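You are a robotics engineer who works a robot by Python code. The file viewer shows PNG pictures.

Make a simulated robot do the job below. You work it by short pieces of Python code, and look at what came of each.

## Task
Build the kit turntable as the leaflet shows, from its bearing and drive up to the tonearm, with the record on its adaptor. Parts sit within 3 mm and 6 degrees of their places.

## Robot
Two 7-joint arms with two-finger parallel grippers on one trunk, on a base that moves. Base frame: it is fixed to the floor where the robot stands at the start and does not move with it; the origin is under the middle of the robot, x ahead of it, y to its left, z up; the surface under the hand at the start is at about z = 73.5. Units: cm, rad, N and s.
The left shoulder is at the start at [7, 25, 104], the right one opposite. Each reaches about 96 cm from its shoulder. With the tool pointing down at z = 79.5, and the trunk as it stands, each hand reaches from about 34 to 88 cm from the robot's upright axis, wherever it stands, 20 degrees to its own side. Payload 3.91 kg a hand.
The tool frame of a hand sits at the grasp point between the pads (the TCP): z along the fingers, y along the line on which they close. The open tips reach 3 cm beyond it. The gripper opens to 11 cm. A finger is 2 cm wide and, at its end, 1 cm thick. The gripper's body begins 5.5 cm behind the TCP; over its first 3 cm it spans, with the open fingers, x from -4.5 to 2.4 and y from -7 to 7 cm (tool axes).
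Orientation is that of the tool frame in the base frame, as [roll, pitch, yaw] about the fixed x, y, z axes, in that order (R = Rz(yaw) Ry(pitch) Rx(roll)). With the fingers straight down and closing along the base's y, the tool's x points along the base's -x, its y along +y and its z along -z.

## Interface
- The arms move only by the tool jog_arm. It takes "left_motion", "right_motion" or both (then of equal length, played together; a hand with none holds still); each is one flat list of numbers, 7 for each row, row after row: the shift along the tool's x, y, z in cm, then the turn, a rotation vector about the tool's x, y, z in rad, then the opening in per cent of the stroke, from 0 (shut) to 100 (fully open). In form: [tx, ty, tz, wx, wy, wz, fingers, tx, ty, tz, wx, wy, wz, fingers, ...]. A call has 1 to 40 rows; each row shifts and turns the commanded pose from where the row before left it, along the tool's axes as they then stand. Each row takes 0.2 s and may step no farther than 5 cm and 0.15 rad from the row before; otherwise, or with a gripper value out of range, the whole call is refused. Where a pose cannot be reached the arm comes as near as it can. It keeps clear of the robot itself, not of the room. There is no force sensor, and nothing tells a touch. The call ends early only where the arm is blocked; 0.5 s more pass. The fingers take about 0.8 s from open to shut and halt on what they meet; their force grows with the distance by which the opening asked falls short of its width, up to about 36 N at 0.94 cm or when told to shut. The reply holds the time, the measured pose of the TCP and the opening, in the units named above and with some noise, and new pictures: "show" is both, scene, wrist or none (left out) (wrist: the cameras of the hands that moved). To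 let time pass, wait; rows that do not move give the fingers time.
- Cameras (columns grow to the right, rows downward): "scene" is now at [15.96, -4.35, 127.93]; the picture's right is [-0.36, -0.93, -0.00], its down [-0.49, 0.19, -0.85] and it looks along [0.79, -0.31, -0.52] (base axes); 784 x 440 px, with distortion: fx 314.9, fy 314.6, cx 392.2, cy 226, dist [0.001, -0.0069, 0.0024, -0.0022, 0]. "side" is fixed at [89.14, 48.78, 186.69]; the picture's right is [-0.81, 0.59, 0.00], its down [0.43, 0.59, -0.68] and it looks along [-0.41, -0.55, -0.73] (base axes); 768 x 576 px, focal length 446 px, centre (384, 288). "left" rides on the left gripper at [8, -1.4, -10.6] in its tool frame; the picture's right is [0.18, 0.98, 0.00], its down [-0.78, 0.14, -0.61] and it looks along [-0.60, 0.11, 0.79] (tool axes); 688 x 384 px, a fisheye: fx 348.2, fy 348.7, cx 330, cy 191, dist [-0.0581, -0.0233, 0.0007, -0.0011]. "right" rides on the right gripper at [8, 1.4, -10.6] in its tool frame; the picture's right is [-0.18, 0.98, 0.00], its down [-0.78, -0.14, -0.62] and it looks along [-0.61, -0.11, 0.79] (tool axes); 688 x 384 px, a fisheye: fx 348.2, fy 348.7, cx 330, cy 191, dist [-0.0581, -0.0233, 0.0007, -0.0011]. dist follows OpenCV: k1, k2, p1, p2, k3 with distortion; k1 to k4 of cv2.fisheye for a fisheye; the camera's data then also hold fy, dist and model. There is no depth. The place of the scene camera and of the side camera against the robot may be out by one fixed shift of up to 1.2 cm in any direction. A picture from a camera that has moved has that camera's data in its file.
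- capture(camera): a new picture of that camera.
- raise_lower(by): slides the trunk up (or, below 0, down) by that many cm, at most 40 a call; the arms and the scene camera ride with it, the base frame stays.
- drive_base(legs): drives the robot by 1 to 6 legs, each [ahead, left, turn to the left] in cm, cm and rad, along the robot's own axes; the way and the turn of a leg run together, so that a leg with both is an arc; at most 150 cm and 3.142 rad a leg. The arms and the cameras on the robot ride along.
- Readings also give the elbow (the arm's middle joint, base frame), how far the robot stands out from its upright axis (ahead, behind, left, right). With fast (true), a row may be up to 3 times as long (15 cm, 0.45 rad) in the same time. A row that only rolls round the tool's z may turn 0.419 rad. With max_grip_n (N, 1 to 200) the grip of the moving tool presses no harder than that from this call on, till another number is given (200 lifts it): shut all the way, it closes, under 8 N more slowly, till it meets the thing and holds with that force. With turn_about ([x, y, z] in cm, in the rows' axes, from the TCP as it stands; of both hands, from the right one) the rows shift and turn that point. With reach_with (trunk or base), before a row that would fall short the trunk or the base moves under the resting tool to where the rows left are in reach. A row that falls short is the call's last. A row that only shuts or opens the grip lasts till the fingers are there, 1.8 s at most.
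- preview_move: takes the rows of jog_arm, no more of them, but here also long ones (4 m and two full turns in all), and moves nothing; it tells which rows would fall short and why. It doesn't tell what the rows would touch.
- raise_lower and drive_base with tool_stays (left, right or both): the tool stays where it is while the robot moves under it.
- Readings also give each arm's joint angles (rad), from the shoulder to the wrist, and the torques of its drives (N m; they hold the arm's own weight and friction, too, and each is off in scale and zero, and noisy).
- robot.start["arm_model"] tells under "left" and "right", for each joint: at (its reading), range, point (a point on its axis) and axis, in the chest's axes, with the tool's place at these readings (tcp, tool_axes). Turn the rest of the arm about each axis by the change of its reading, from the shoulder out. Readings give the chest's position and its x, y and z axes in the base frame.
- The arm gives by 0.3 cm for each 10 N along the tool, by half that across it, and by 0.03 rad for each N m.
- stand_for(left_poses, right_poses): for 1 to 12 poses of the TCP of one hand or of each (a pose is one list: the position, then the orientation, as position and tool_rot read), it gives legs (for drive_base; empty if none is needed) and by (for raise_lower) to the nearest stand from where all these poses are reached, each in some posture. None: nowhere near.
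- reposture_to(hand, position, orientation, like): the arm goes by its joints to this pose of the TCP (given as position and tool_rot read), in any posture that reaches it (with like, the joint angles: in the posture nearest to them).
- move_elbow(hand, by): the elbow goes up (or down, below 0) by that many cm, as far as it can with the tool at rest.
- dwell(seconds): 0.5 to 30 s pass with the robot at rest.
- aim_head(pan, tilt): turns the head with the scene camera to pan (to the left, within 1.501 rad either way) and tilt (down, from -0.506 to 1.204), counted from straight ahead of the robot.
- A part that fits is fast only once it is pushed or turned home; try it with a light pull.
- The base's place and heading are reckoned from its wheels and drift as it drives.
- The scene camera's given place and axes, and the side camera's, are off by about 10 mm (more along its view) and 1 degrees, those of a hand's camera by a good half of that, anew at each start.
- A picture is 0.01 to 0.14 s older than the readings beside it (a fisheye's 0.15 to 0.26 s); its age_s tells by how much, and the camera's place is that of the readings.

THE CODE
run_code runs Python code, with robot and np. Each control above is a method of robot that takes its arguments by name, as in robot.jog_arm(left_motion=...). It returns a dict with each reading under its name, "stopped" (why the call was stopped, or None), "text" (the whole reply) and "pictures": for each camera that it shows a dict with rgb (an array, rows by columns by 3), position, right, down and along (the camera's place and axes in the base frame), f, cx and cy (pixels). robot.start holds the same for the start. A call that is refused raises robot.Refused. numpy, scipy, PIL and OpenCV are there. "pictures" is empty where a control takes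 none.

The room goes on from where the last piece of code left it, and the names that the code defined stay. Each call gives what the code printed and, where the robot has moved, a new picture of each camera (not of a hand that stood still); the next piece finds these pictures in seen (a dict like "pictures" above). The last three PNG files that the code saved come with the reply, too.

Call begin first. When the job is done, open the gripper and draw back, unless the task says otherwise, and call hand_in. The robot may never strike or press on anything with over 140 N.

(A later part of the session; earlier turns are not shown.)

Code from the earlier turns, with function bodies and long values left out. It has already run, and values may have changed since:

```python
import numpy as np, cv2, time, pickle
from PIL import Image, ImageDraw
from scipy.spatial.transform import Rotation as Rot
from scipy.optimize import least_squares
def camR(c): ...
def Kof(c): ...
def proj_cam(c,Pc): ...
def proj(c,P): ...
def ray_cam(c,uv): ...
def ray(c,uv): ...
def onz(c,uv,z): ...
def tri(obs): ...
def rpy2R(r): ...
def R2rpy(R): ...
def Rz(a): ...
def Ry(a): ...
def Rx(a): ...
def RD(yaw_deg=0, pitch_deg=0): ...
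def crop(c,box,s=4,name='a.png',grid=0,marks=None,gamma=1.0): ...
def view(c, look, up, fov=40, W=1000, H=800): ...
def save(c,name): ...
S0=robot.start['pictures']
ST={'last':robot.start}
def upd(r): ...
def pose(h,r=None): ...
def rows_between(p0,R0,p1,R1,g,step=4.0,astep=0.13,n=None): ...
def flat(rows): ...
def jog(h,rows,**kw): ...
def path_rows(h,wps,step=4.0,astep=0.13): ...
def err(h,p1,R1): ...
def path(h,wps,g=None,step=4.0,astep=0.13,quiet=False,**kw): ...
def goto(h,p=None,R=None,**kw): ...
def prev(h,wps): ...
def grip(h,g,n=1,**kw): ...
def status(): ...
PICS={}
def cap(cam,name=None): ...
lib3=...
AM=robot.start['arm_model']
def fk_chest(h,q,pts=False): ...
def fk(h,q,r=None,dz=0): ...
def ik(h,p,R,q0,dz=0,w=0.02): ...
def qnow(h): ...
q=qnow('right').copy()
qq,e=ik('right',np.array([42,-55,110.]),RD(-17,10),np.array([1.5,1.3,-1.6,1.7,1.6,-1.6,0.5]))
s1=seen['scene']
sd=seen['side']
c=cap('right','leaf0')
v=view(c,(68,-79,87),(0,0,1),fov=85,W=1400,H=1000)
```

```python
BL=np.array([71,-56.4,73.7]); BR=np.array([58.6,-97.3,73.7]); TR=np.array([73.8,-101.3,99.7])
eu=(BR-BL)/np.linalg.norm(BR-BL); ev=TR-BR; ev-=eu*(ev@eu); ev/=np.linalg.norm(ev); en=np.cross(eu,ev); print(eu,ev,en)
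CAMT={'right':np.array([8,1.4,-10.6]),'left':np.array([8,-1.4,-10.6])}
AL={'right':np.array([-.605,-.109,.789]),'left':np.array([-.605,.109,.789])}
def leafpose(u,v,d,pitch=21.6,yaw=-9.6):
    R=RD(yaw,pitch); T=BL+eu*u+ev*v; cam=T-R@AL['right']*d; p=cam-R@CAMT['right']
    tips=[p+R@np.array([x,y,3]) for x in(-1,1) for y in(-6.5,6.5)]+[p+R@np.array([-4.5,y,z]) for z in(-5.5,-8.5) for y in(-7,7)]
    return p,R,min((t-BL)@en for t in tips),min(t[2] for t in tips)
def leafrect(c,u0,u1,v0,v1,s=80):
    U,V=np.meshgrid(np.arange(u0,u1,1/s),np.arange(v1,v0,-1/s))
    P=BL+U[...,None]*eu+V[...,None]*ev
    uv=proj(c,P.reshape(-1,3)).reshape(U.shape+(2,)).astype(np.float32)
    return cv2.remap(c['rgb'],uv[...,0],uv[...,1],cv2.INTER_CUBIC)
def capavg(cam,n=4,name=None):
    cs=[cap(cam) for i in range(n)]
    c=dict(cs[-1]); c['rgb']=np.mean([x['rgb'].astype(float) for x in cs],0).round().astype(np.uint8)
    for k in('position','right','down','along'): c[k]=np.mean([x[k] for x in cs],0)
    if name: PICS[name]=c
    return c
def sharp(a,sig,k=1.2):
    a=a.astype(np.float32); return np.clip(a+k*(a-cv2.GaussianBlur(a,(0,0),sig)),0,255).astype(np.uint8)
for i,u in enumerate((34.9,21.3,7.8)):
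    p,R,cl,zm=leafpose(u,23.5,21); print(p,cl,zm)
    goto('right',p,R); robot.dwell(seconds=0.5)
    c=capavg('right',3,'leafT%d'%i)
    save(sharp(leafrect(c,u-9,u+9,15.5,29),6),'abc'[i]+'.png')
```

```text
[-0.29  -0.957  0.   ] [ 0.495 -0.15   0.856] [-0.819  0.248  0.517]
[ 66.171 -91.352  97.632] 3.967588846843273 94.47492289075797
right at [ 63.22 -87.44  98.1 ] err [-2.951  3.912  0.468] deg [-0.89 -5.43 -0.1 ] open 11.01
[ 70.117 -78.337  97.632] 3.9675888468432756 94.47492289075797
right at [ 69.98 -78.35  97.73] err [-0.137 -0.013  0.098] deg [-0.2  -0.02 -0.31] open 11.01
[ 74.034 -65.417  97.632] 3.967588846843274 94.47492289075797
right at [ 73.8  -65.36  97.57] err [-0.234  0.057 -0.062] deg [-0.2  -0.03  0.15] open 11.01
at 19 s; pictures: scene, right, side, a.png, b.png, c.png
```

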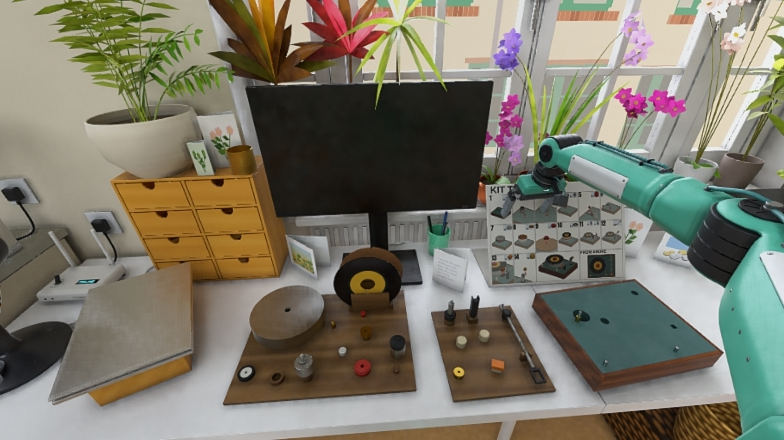

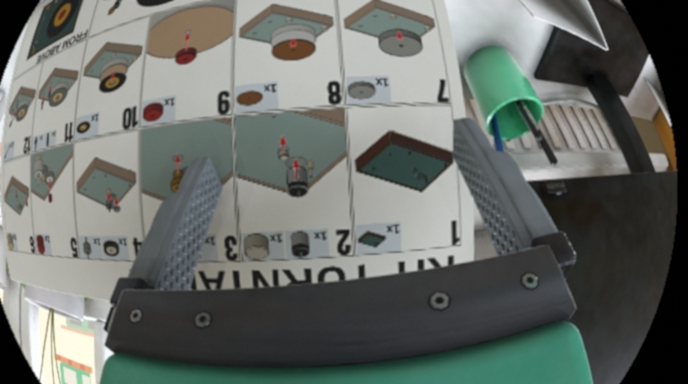

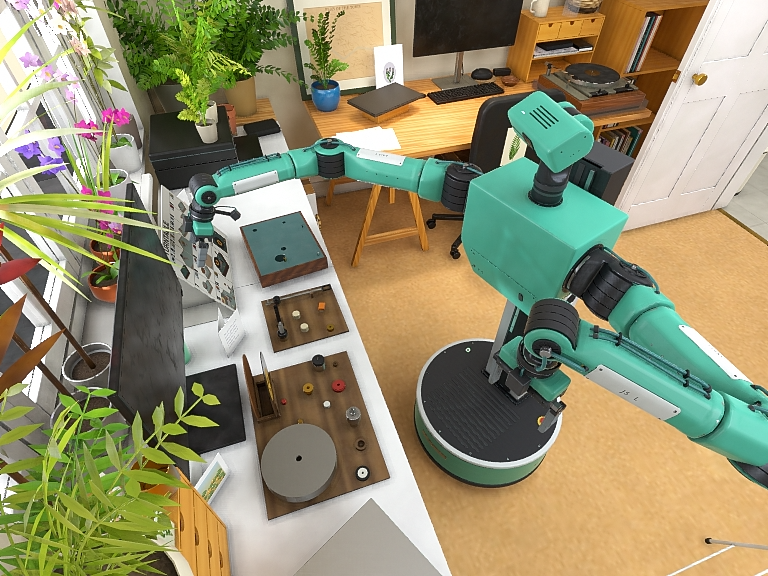

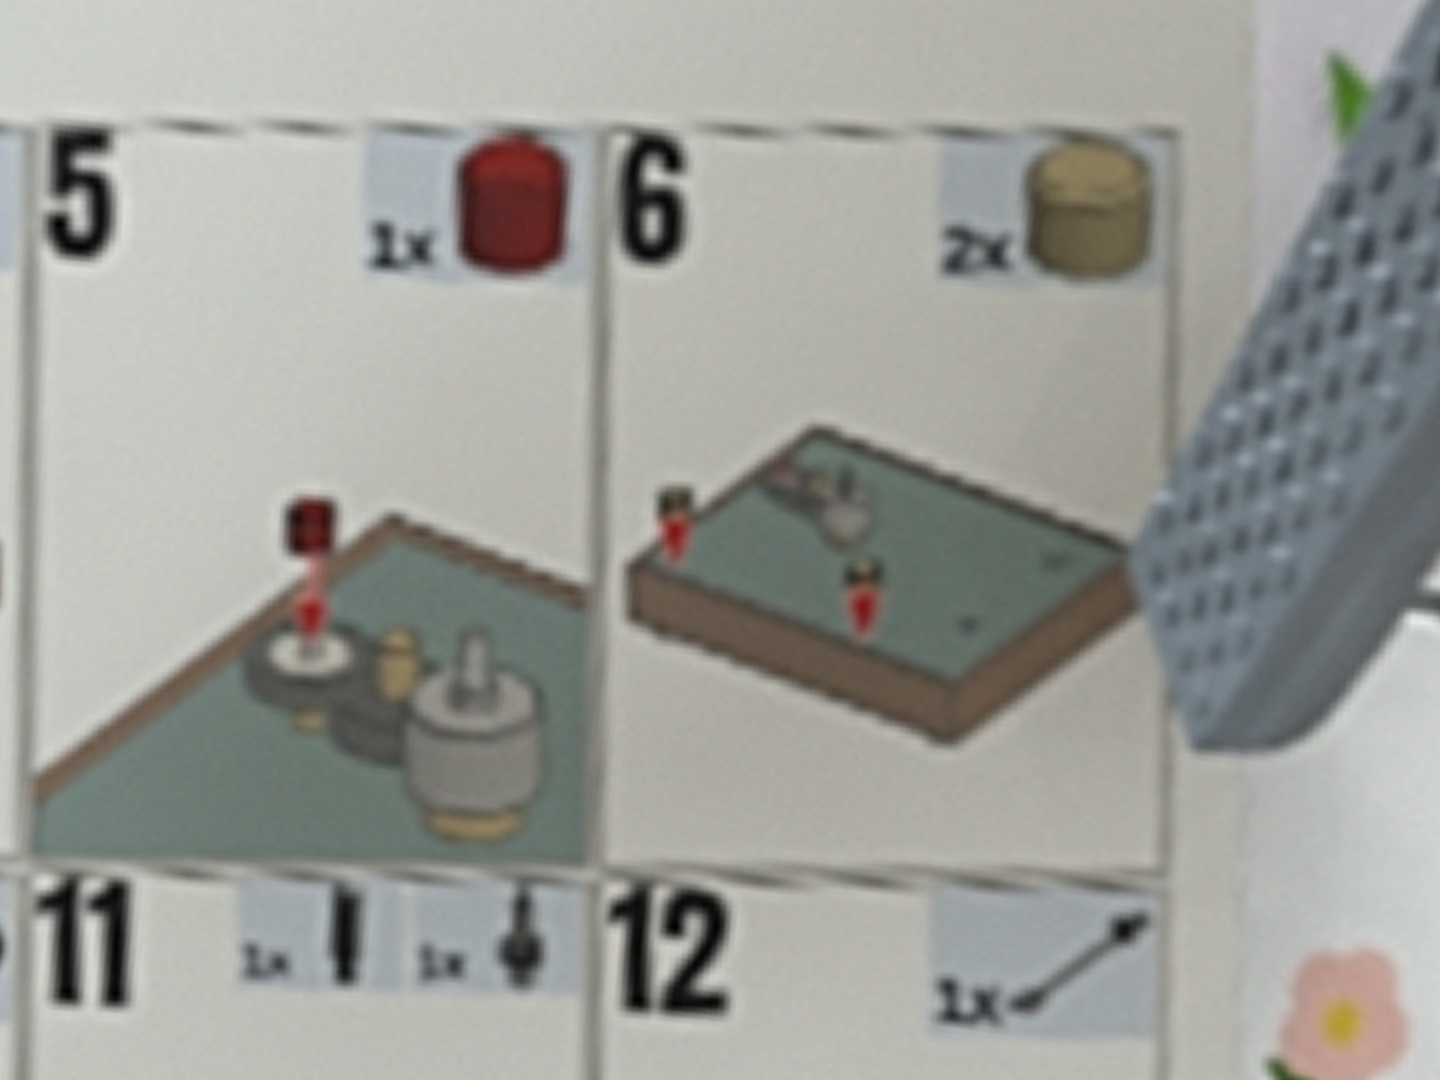

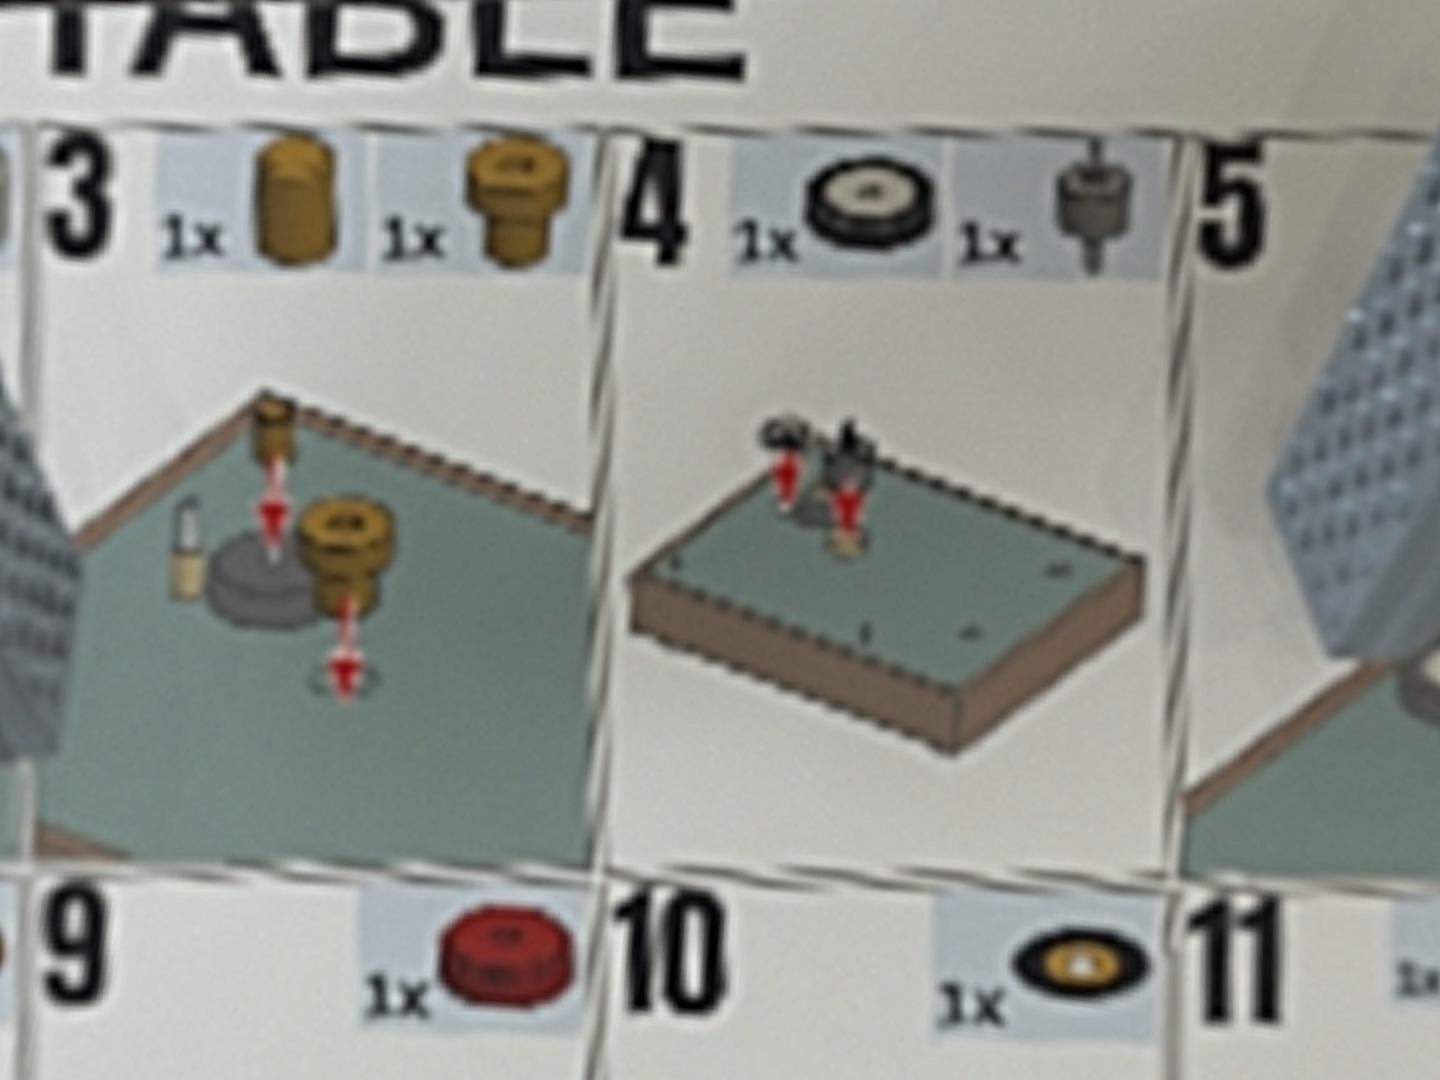

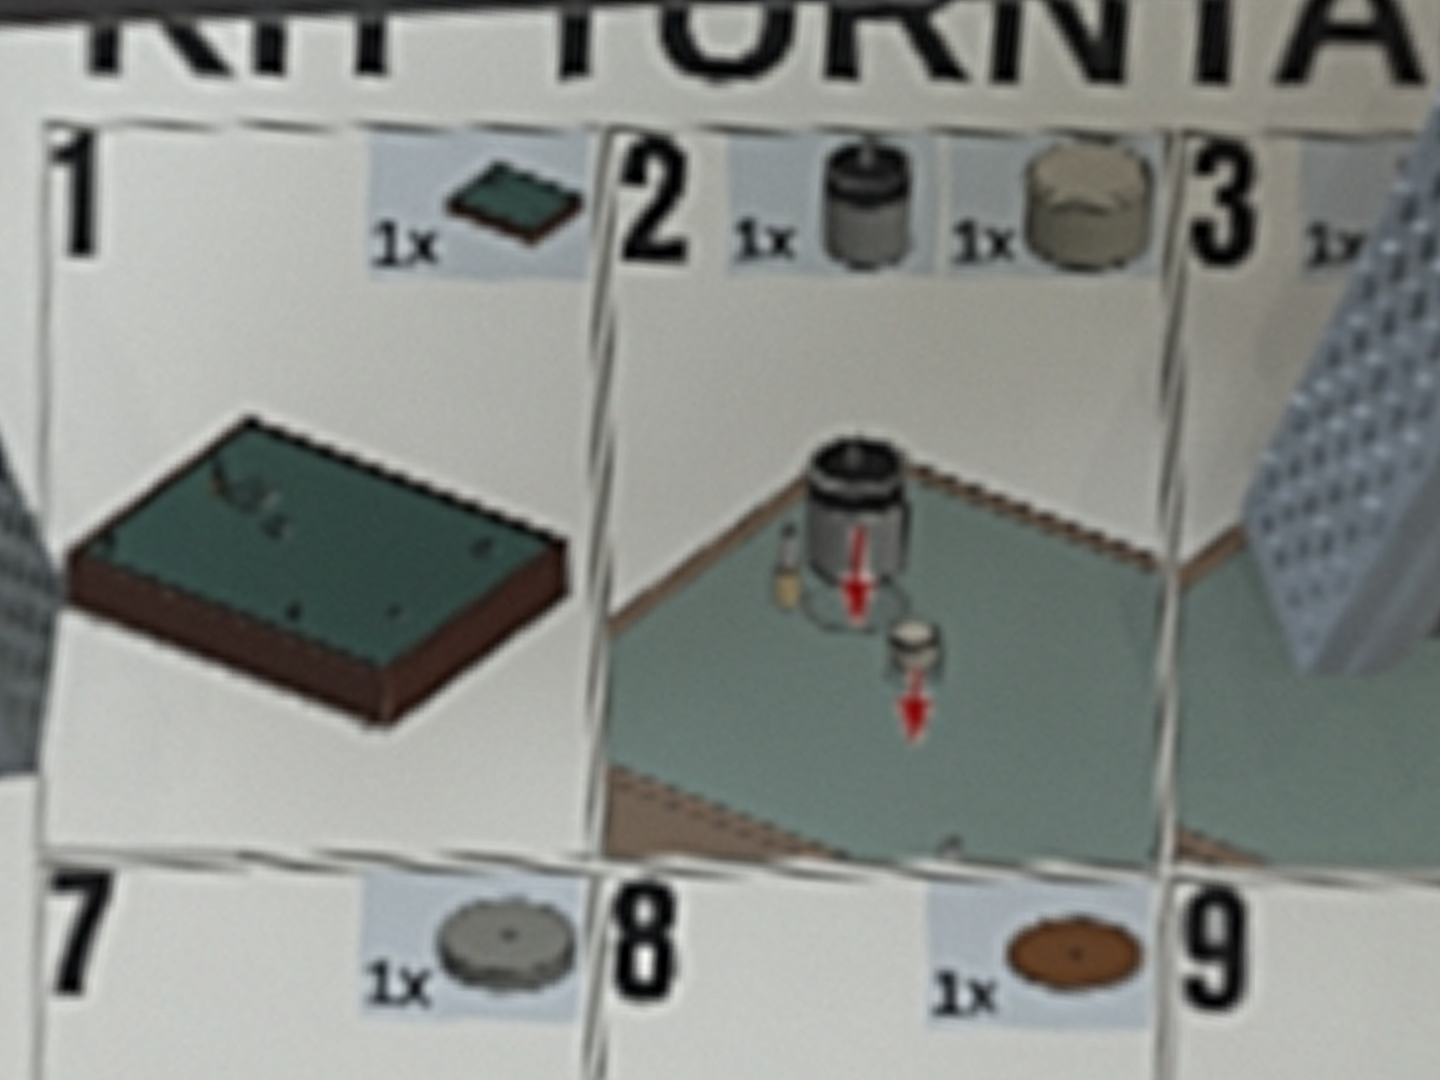

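```python
for i,u in enumerate((7.8,21.3,33.5)):
    p,R,cl,zm=leafpose(u,16,21); print(p,cl,zm)
    goto('right',p,R); robot.dwell(seconds=0.5)
    c=capavg('right',3,'leafM%d'%i)
    save(sharp(leafrect(c,u-8,u+8,7.5,19.5,s=70),5),'abc'[i]+'.png')
```

```text
[ 70.323 -64.292  91.213] 3.9675888468432583 88.05538020653822
right at [ 70.17 -64.09  91.33] err [-0.153  0.202  0.117] deg [ 0.22 -0.15  0.15] open 11.01
[ 66.406 -77.212  91.213] 3.9675888468432565 88.05538020653822
right at [ 66.35 -77.32  91.32] err [-0.056 -0.108  0.107] deg [ 0.08  0.28 -0.28] open 11.01
[ 62.866 -88.887  91.213] 3.9675888468432525 88.05538020653822
right at [ 64.66 -84.31  91.17] err [ 1.794  4.577 -0.043] deg [0.26 0.07 0.27] open 11.01
at 24 s; pictures: scene, right, side, a.png, b.png, c.png
```

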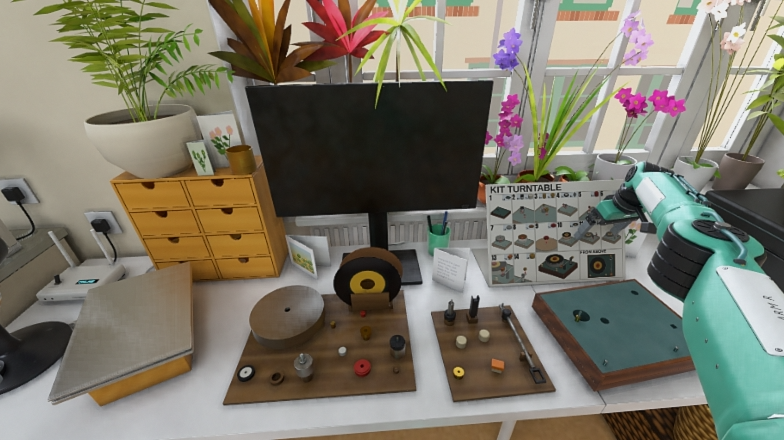

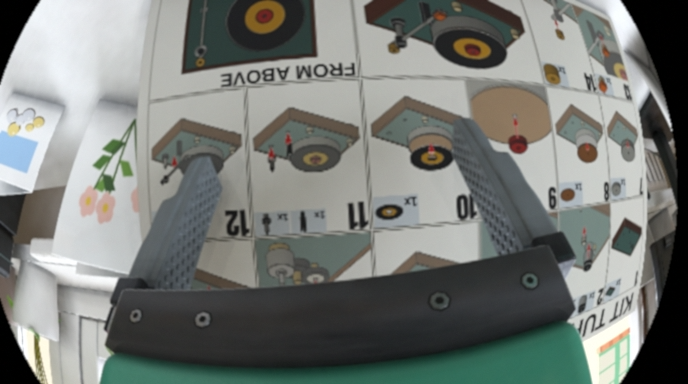

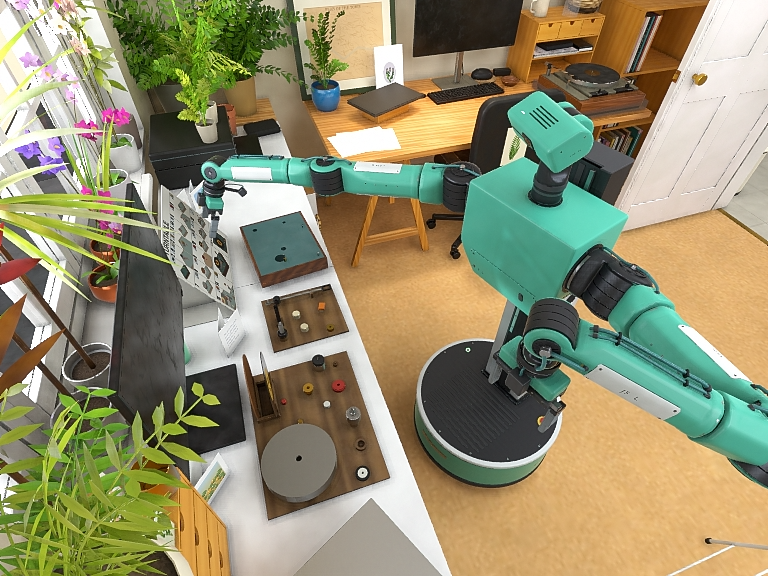

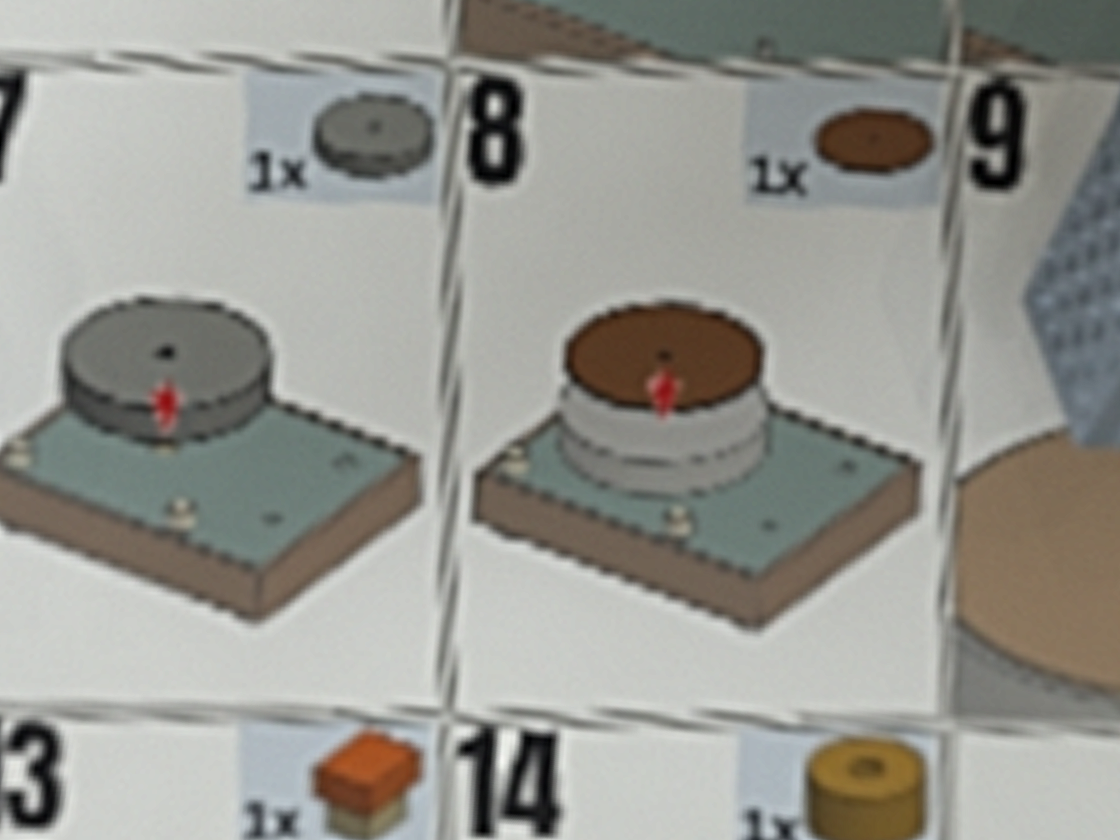

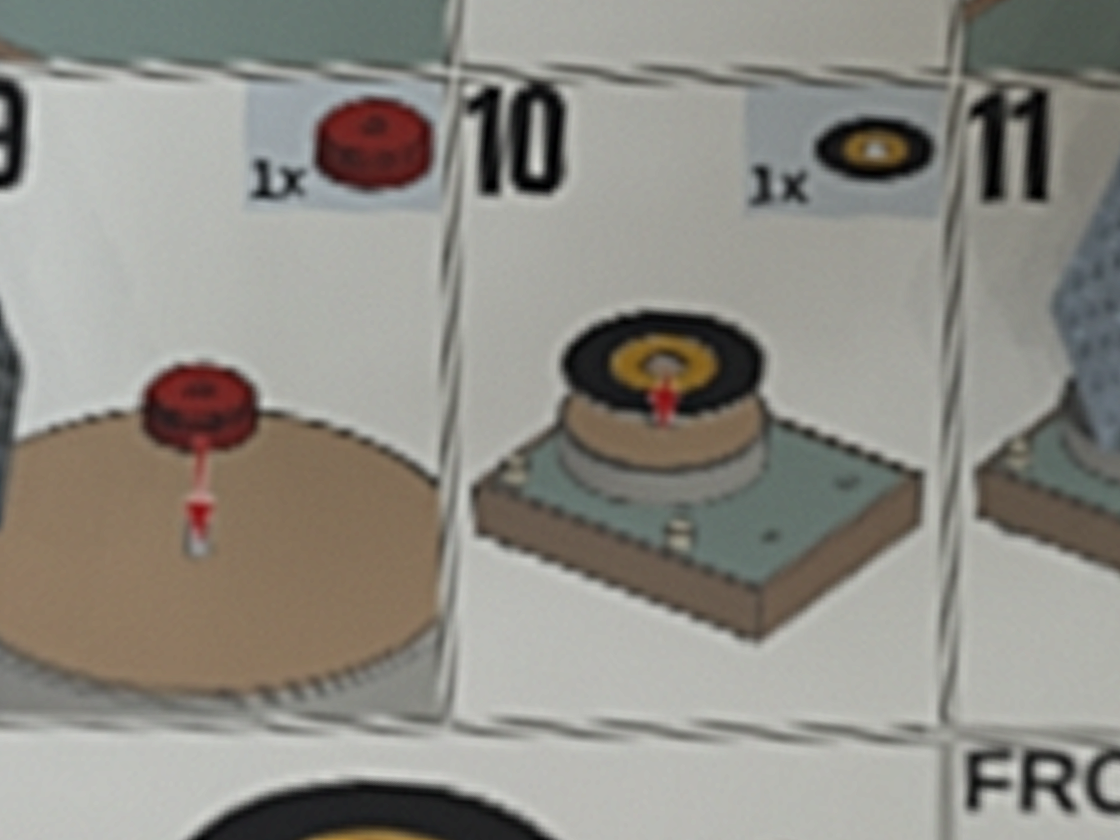

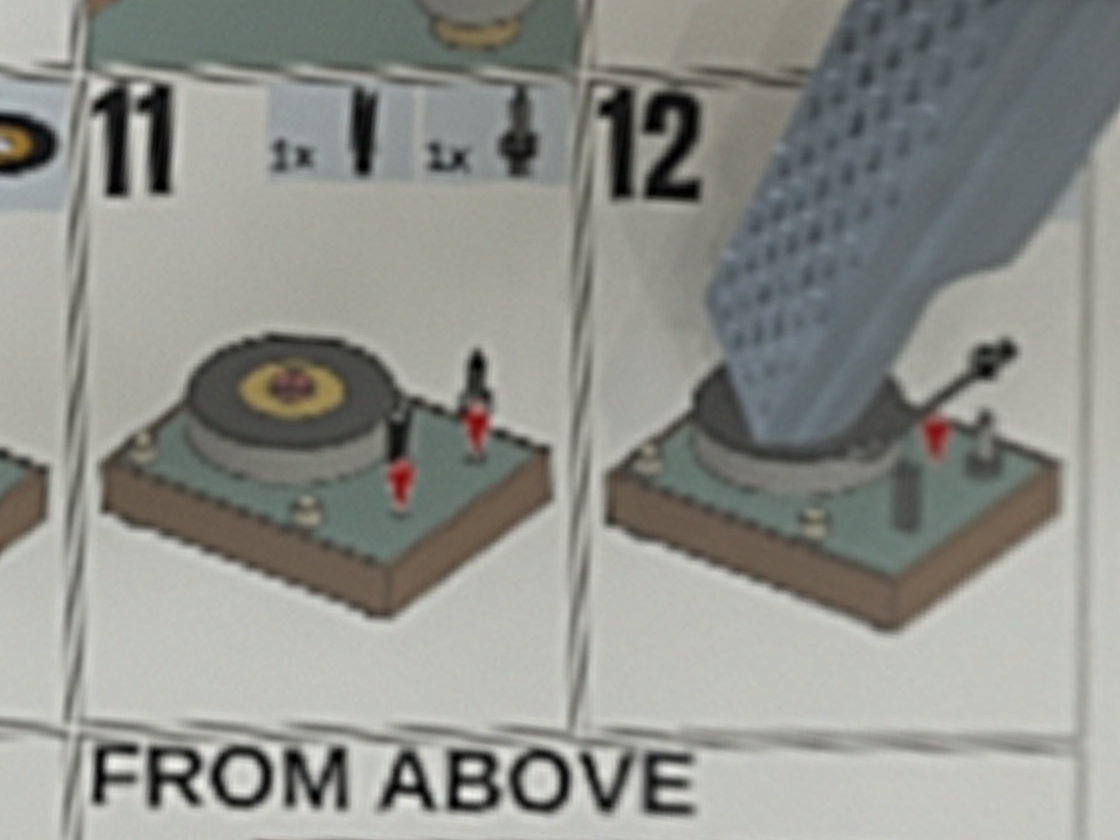

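```python
for i,u in enumerate((33,21.3,7.8)):
    p,R,cl,zm=leafpose(u,7.5,21,pitch=12); print(p,cl,zm)
    goto('right',p,R); robot.dwell(seconds=0.5)
    c=capavg('right',3,'leafB%d'%i)
    save(sharp(leafrect(c,u-8,u+8,-1,10.5,s=80),6),'abc'[i]+'.png')
```

```text
[ 59.524 -87.255  84.98 ] 4.09706779715166 81.8375267146831
right at [ 63.13 -84.79  89.73] err [3.606 2.465 4.75 ] deg [-1.41 -7.23  0.17] open 11.01
[ 62.918 -76.058  84.98 ] 4.097067797151659 81.8375267146831
right at [ 62.89 -75.91  85.02] err [-0.028  0.148  0.04 ] deg [-0.02  0.09 -0.24] open 11.01
[ 66.835 -63.139  84.98 ] 4.097067797151646 81.8375267146831
right at [ 66.81 -63.14  84.94] err [-0.025 -0.001 -0.04 ] deg [-0.02  0.09 -0.3 ] open 11.01
at 29 s; pictures: scene, right, side, a.png, b.png, c.png
```

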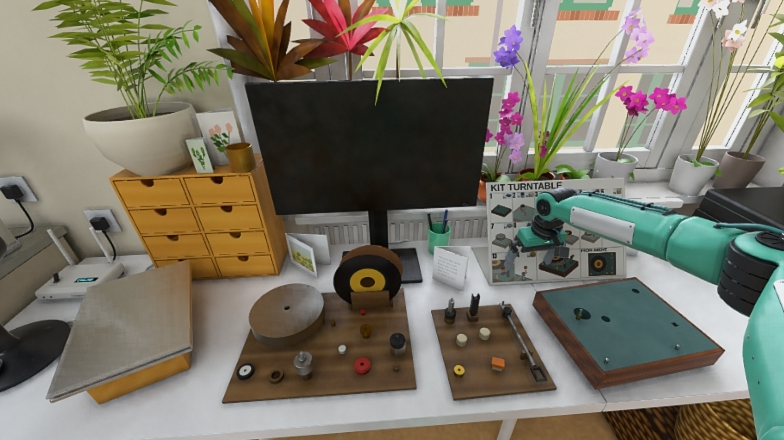

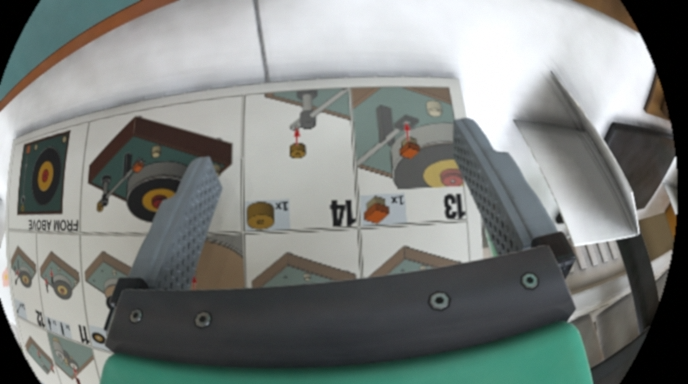

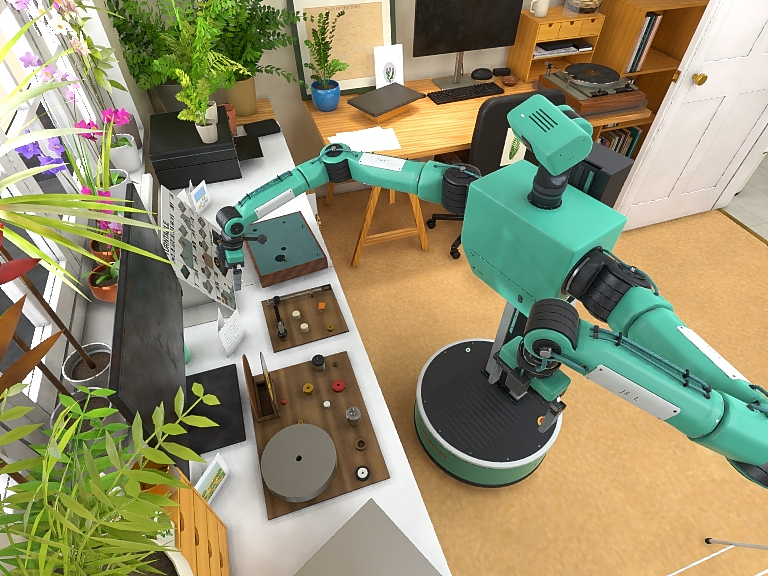

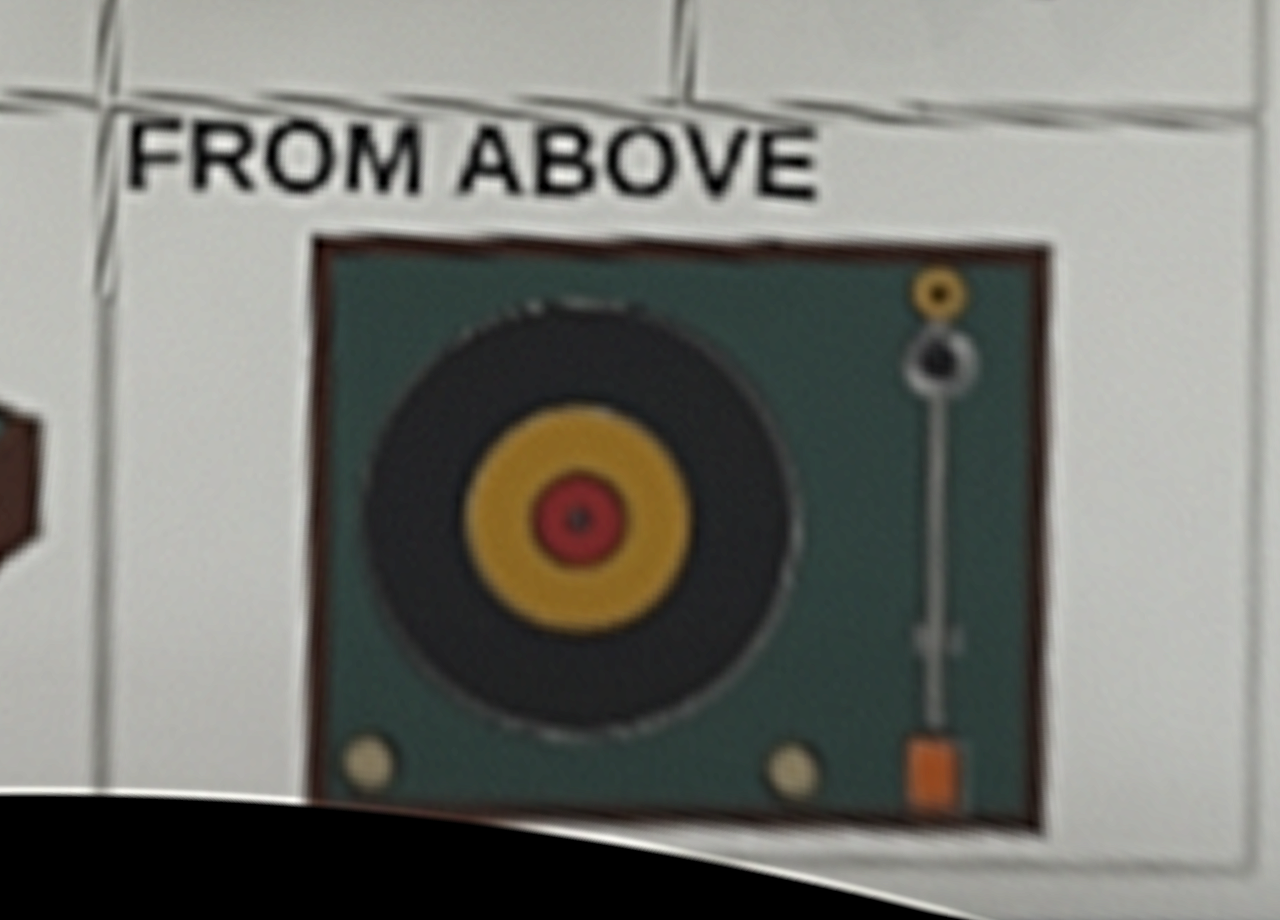

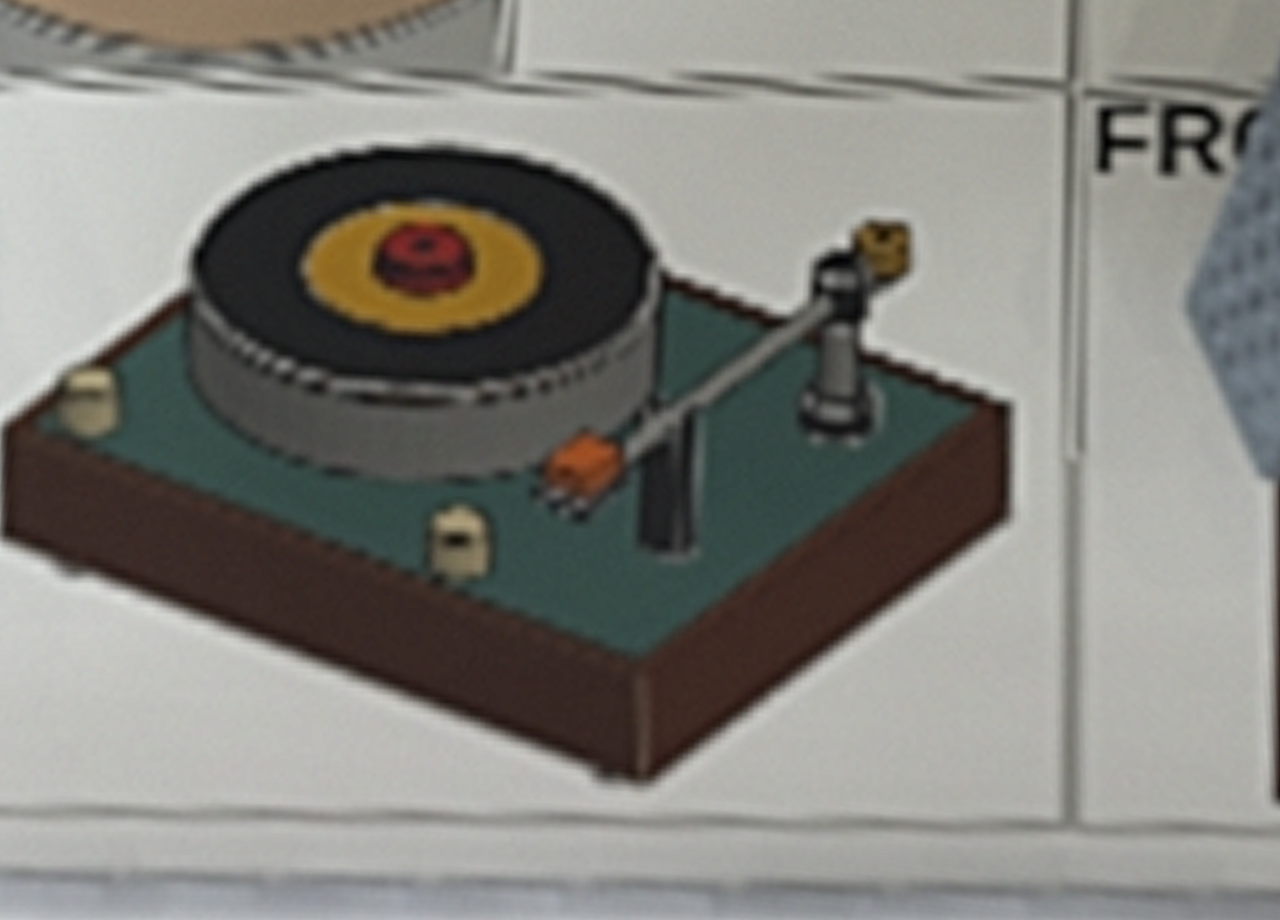

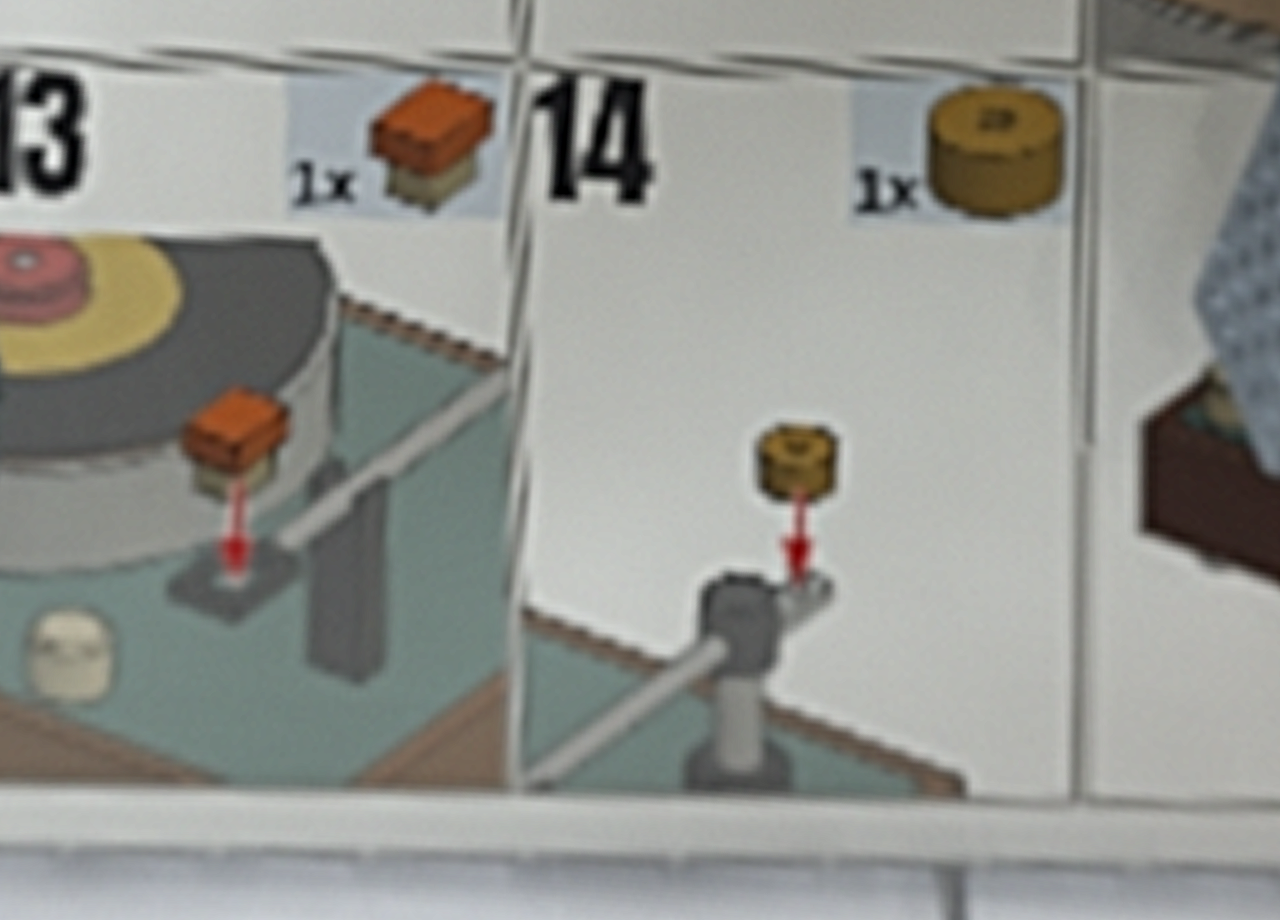

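```python
lib4=r'''
CAMR={'right':np.array([[-0.1782,0.984,0],[-0.7758,-0.1413,-0.6149],[-0.6052,-0.1088,0.7886]]).T,
      'left':np.array([[0.1782,0.984,0],[-0.7758,0.1413,-0.6149],[-0.6052,0.1088,0.7886]]).T}
def lookpose(T,d,R,uv=(335,150),h='right'):
    rc=ray_cam(robot.start['pictures'][h],uv)[0]
    cam=np.array(T,float)-R@CAMR[h]@rc*d
    return cam-R@CAMT[h]
def lowest(p,R,g=11):
    tips=[p+R@np.array([x,y,3]) for x in(-1,1) for y in(-g/2-1,g/2+1)]+[p+R@np.array([x,y,z]) for x in(-4.5,2.4) for z in(-5.5,-8.5) for y in(-7,7)]+[p+R@np.array([x,1.4,z]) for x in (6,10.5) for z in(-8.5,-12)]
    return min(t[2] for t in tips)
def settle(h,n=3):
    ps=[];Rs=[]
    for i in range(n):
        r=upd(robot.dwell(seconds=0.5)); p,R=pose(h); ps.append(p); Rs.append(R)
    p=np.mean(ps,0); R=Rot.from_matrix(np.array(Rs)).mean().as_matrix()
    ST['last']=dict(ST['last']); ST['last'][h+'_position']=list(p); ST['last'][h+'_tool_rot']=list(R2rpy(R))
    return p,R
def snap(name,h='right',n=3):
    p,R=settle(h,2); c=capavg(h,n,name); c['tp']=p; c['tR']=R; c['q']=qnow(h); c['hand']=h; c['open']=ST['last'][h+'_opening']
    return c
'''
open('/workdir/lib4.py','w').write(lib4); exec(lib4)
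goto('right',(58,-63,95),RD(-10,0))
ps=[];cs=[]
for i in range(6):
    r=upd(robot.dwell(seconds=0.5)); c=cap('right'); print(r['right_position'],r['right_tool_rot'],c['position'],c['right'],c['along'])
T=(48,-68,78.5); R=RD(-17,-15); p=lookpose(T,22,R); print(p,lowest(p,R))
goto('right',p,R); c=snap('pl0')
crop(c,(130,0,540,290),3,'a.png')
```

```text
right at [ 58.14 -63.14  95.02] err [ 0.14 -0.14  0.02] deg [ 0.1  -0.66  0.4 ] open 11.01
[58.03, -63.24, 94.99] [3.135, 0.005, 2.974] [ 50.3  -60.62 105.42] [0.34  0.94  0.006] [ 0.584 -0.206 -0.785]
[58.07, -63.26, 95.02] [3.135, 0.005, 2.974] [ 50.34 -60.64 105.47] [0.34  0.94  0.006] [ 0.584 -0.206 -0.785]
[58.08, -63.26, 95.03] [3.135, 0.005, 2.974] [ 50.35 -60.64 105.47] [0.34  0.94  0.006] [ 0.584 -0.206 -0.785]
[58.08, -63.26, 95.03] [3.135, 0.005, 2.974] [ 50.35 -60.64 105.47] [0.34  0.94  0.006] [ 0.584 -0.206 -0.785]
[58.08, -63.26, 95.03] [3.135, 0.005, 2.974] [ 50.35 -60.64 105.47] [0.34  0.94  0.006] [ 0.584 -0.206 -0.785]
[58.08, -63.26, 95.03] [3.135, 0.005, 2.974] [ 50.35 -60.64 105.47] [0.34  0.94  0.006] [ 0.584 -0.206 -0.785]
[ 47.098 -67.409  87.283] 84.12628595004436
right at [ 46.96 -67.36  87.54] err [-0.138  0.049  0.257] deg [ 0.07  0.11 -0.06] open 11.01
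at 35 s; pictures: scene, right, side, a.png
```

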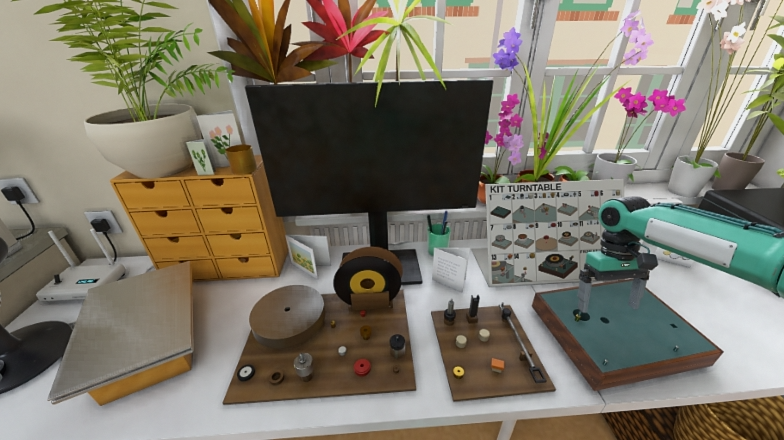

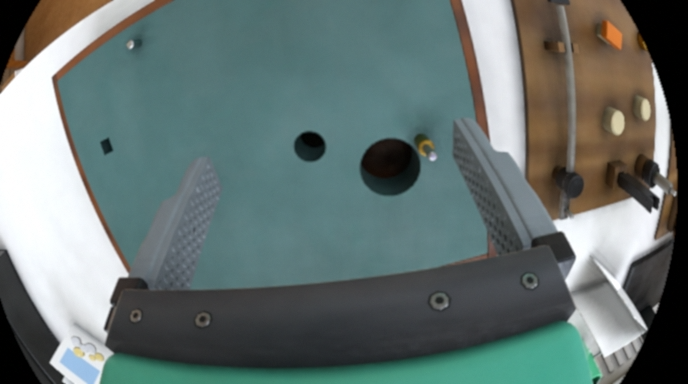

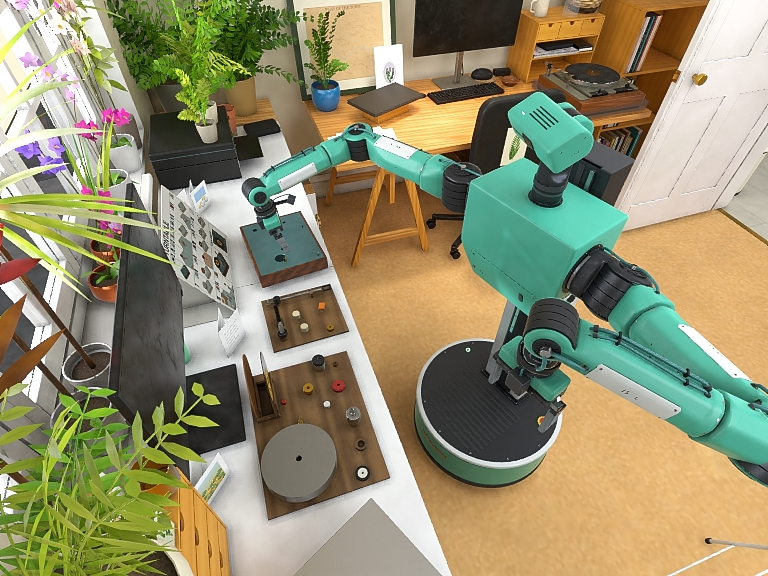

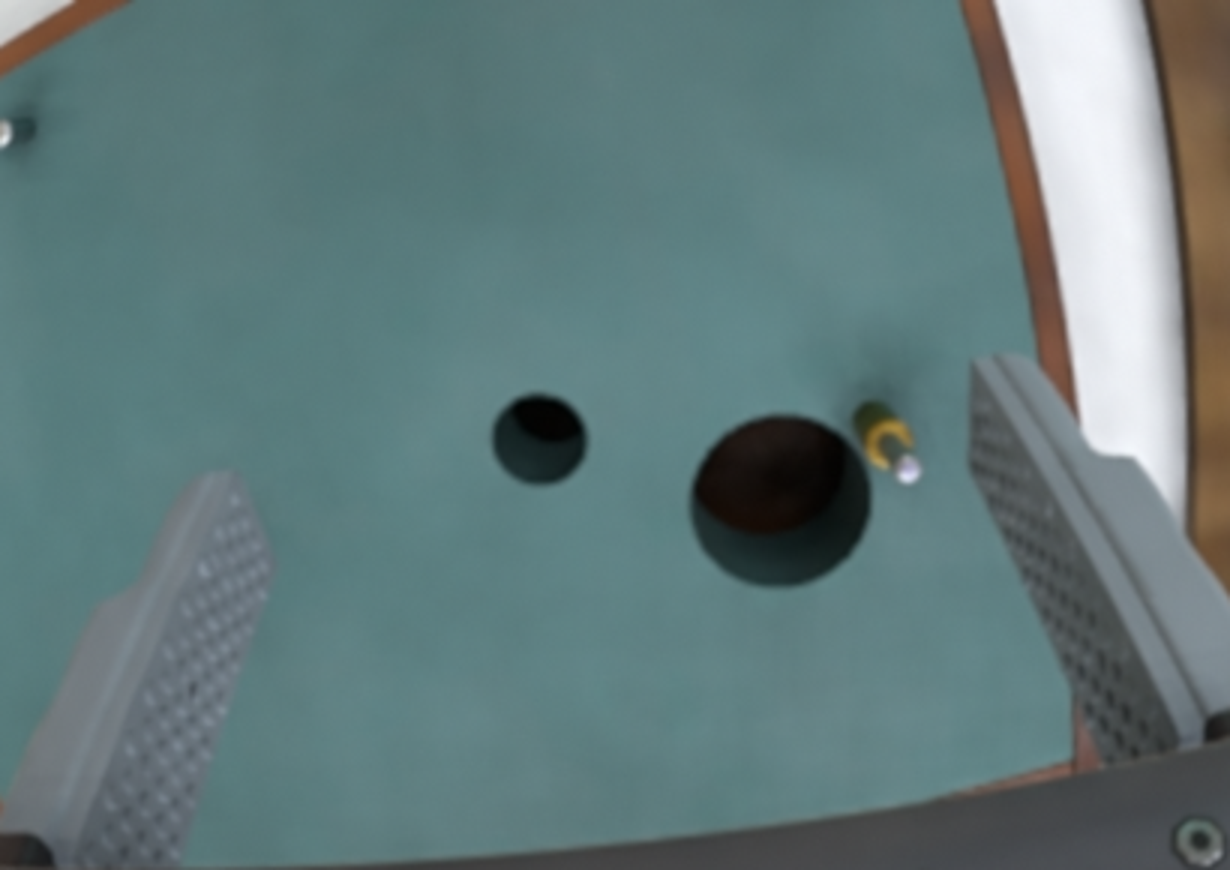

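```python
c=PICS['pl0']; print(onz(c,[(309.5,146),(390,166.5),(106,146)],78.5))
T=onz(c,(350,156),78.5)
views=[(-17,10,24,(335,150)),(-17,25,26,(335,90)),(-62,0,23,(335,200)),(-62,-25,22,(335,100)),(-107,-30,22,(335,150)),(-107,5,24,(335,150)),(-150,-10,24,(335,120)),(-150,-35,28,(300,60)),
(-90,-10,32,(200,70)),(-17,-10,32,(480,70)),(28,-20,22,(335,150)),(28,10,24,(335,220)),(73,-30,22,(335,150)),(73,0,23,(335,100)),(118,-30,24,(335,150)),(118,-5,28,(335,150)),(50,-10,30,(335,40))]
for i,(y,pt,d,uv) in enumerate(views):
    R=RD(y,pt); p=lookpose(T,d,R,uv); lo=lowest(p,R)
    if lo<85: p=p+[0,0,85-lo]
    q,e=ik('right',p,R,qnow('right'))
    if e>0.05: print(i,'skip',e); continue
    goto('right',p,R,quiet=True); c=snap('plc%d'%i,n=2); print(i,c['tp']-p,c['q'])
ims=[PICS[k]['rgb'] for k in PICS if k.startswith('plc')]
while len(ims)%4: ims.append(ims[0]*0)
M=np.vstack([np.hstack(ims[i:i+4]) for i in range(0,len(ims),4)])
Image.fromarray(M).resize((M.shape[1]*6//10,M.shape[0]*6//10),Image.LANCZOS).save('a.png')
```

```text
[[ 46.788 -69.319  78.5  ]
 [ 50.284 -65.28   78.5  ]
 [ 38.94  -83.736  78.5  ]]
0 [-0.077  0.081 -0.158] [ 1.485  1.714 -1.686  1.789  1.468 -1.211  0.394]
1 [ 0.152  0.027 -0.356] [ 1.499  1.862 -1.686  1.939  1.332 -0.984  0.449]
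2 [ 0.1   -0.15   0.175] [ 1.456  1.555 -1.613  1.71   1.545 -1.412  1.239]
3 [-0.068  0.049 -0.002] [ 1.445  1.283 -1.66   0.927  1.955 -1.712  0.712]
4 [-0.046 -0.126 -0.018] [ 1.353  1.501 -1.595  1.199  2.18  -1.377  1.443]
5 [ 0.034  0.18  -0.091] [ 1.47   1.436 -1.641  1.593  1.468 -1.431  2.04 ]
6 [ 0.017 -0.154  0.002] [ 1.429  1.557 -1.573  1.504  1.681 -1.283  2.541]
7 [0.064 0.091 0.037] [ 1.52   1.84  -1.698  1.464  2.145 -1.051  2.049]
8 [-0.207  0.107  0.059] [ 1.587  1.147 -1.585  0.796  1.742 -1.63   1.227]
9 [ 0.187 -0.272  0.085] [ 1.56   1.414 -1.548  0.993  1.539 -1.749 -0.126]
10 [0.101 0.238 0.014] [ 1.424  1.367 -1.597  1.415  1.424 -1.712 -0.435]
11 [-0.202 -0.027  0.072] [ 1.403  1.772 -1.611  1.625  1.695 -1.223 -0.668]
12 [ 0.026  0.014 -0.193] [ 1.358  1.4   -1.569  1.649  1.077 -1.648 -0.991]
13 [ 0.086 -0.007 -0.04 ] [ 1.34   1.503 -1.475  1.47   1.567 -1.438 -1.311]
14 [-0.105 -0.027 -0.055] [ 1.264  1.614 -1.494  1.861  0.981 -1.26  -1.655]
15 [-0.047  0.06   0.22 ] [ 1.342  1.48  -1.381  1.375  1.48  -1.477 -2.162]
16 [0.005 0.003 0.082] [ 1.405  1.367 -1.337  1.485  1.408 -1.765 -0.773]
at 82 s; pictures: scene, right, side, a.png
```

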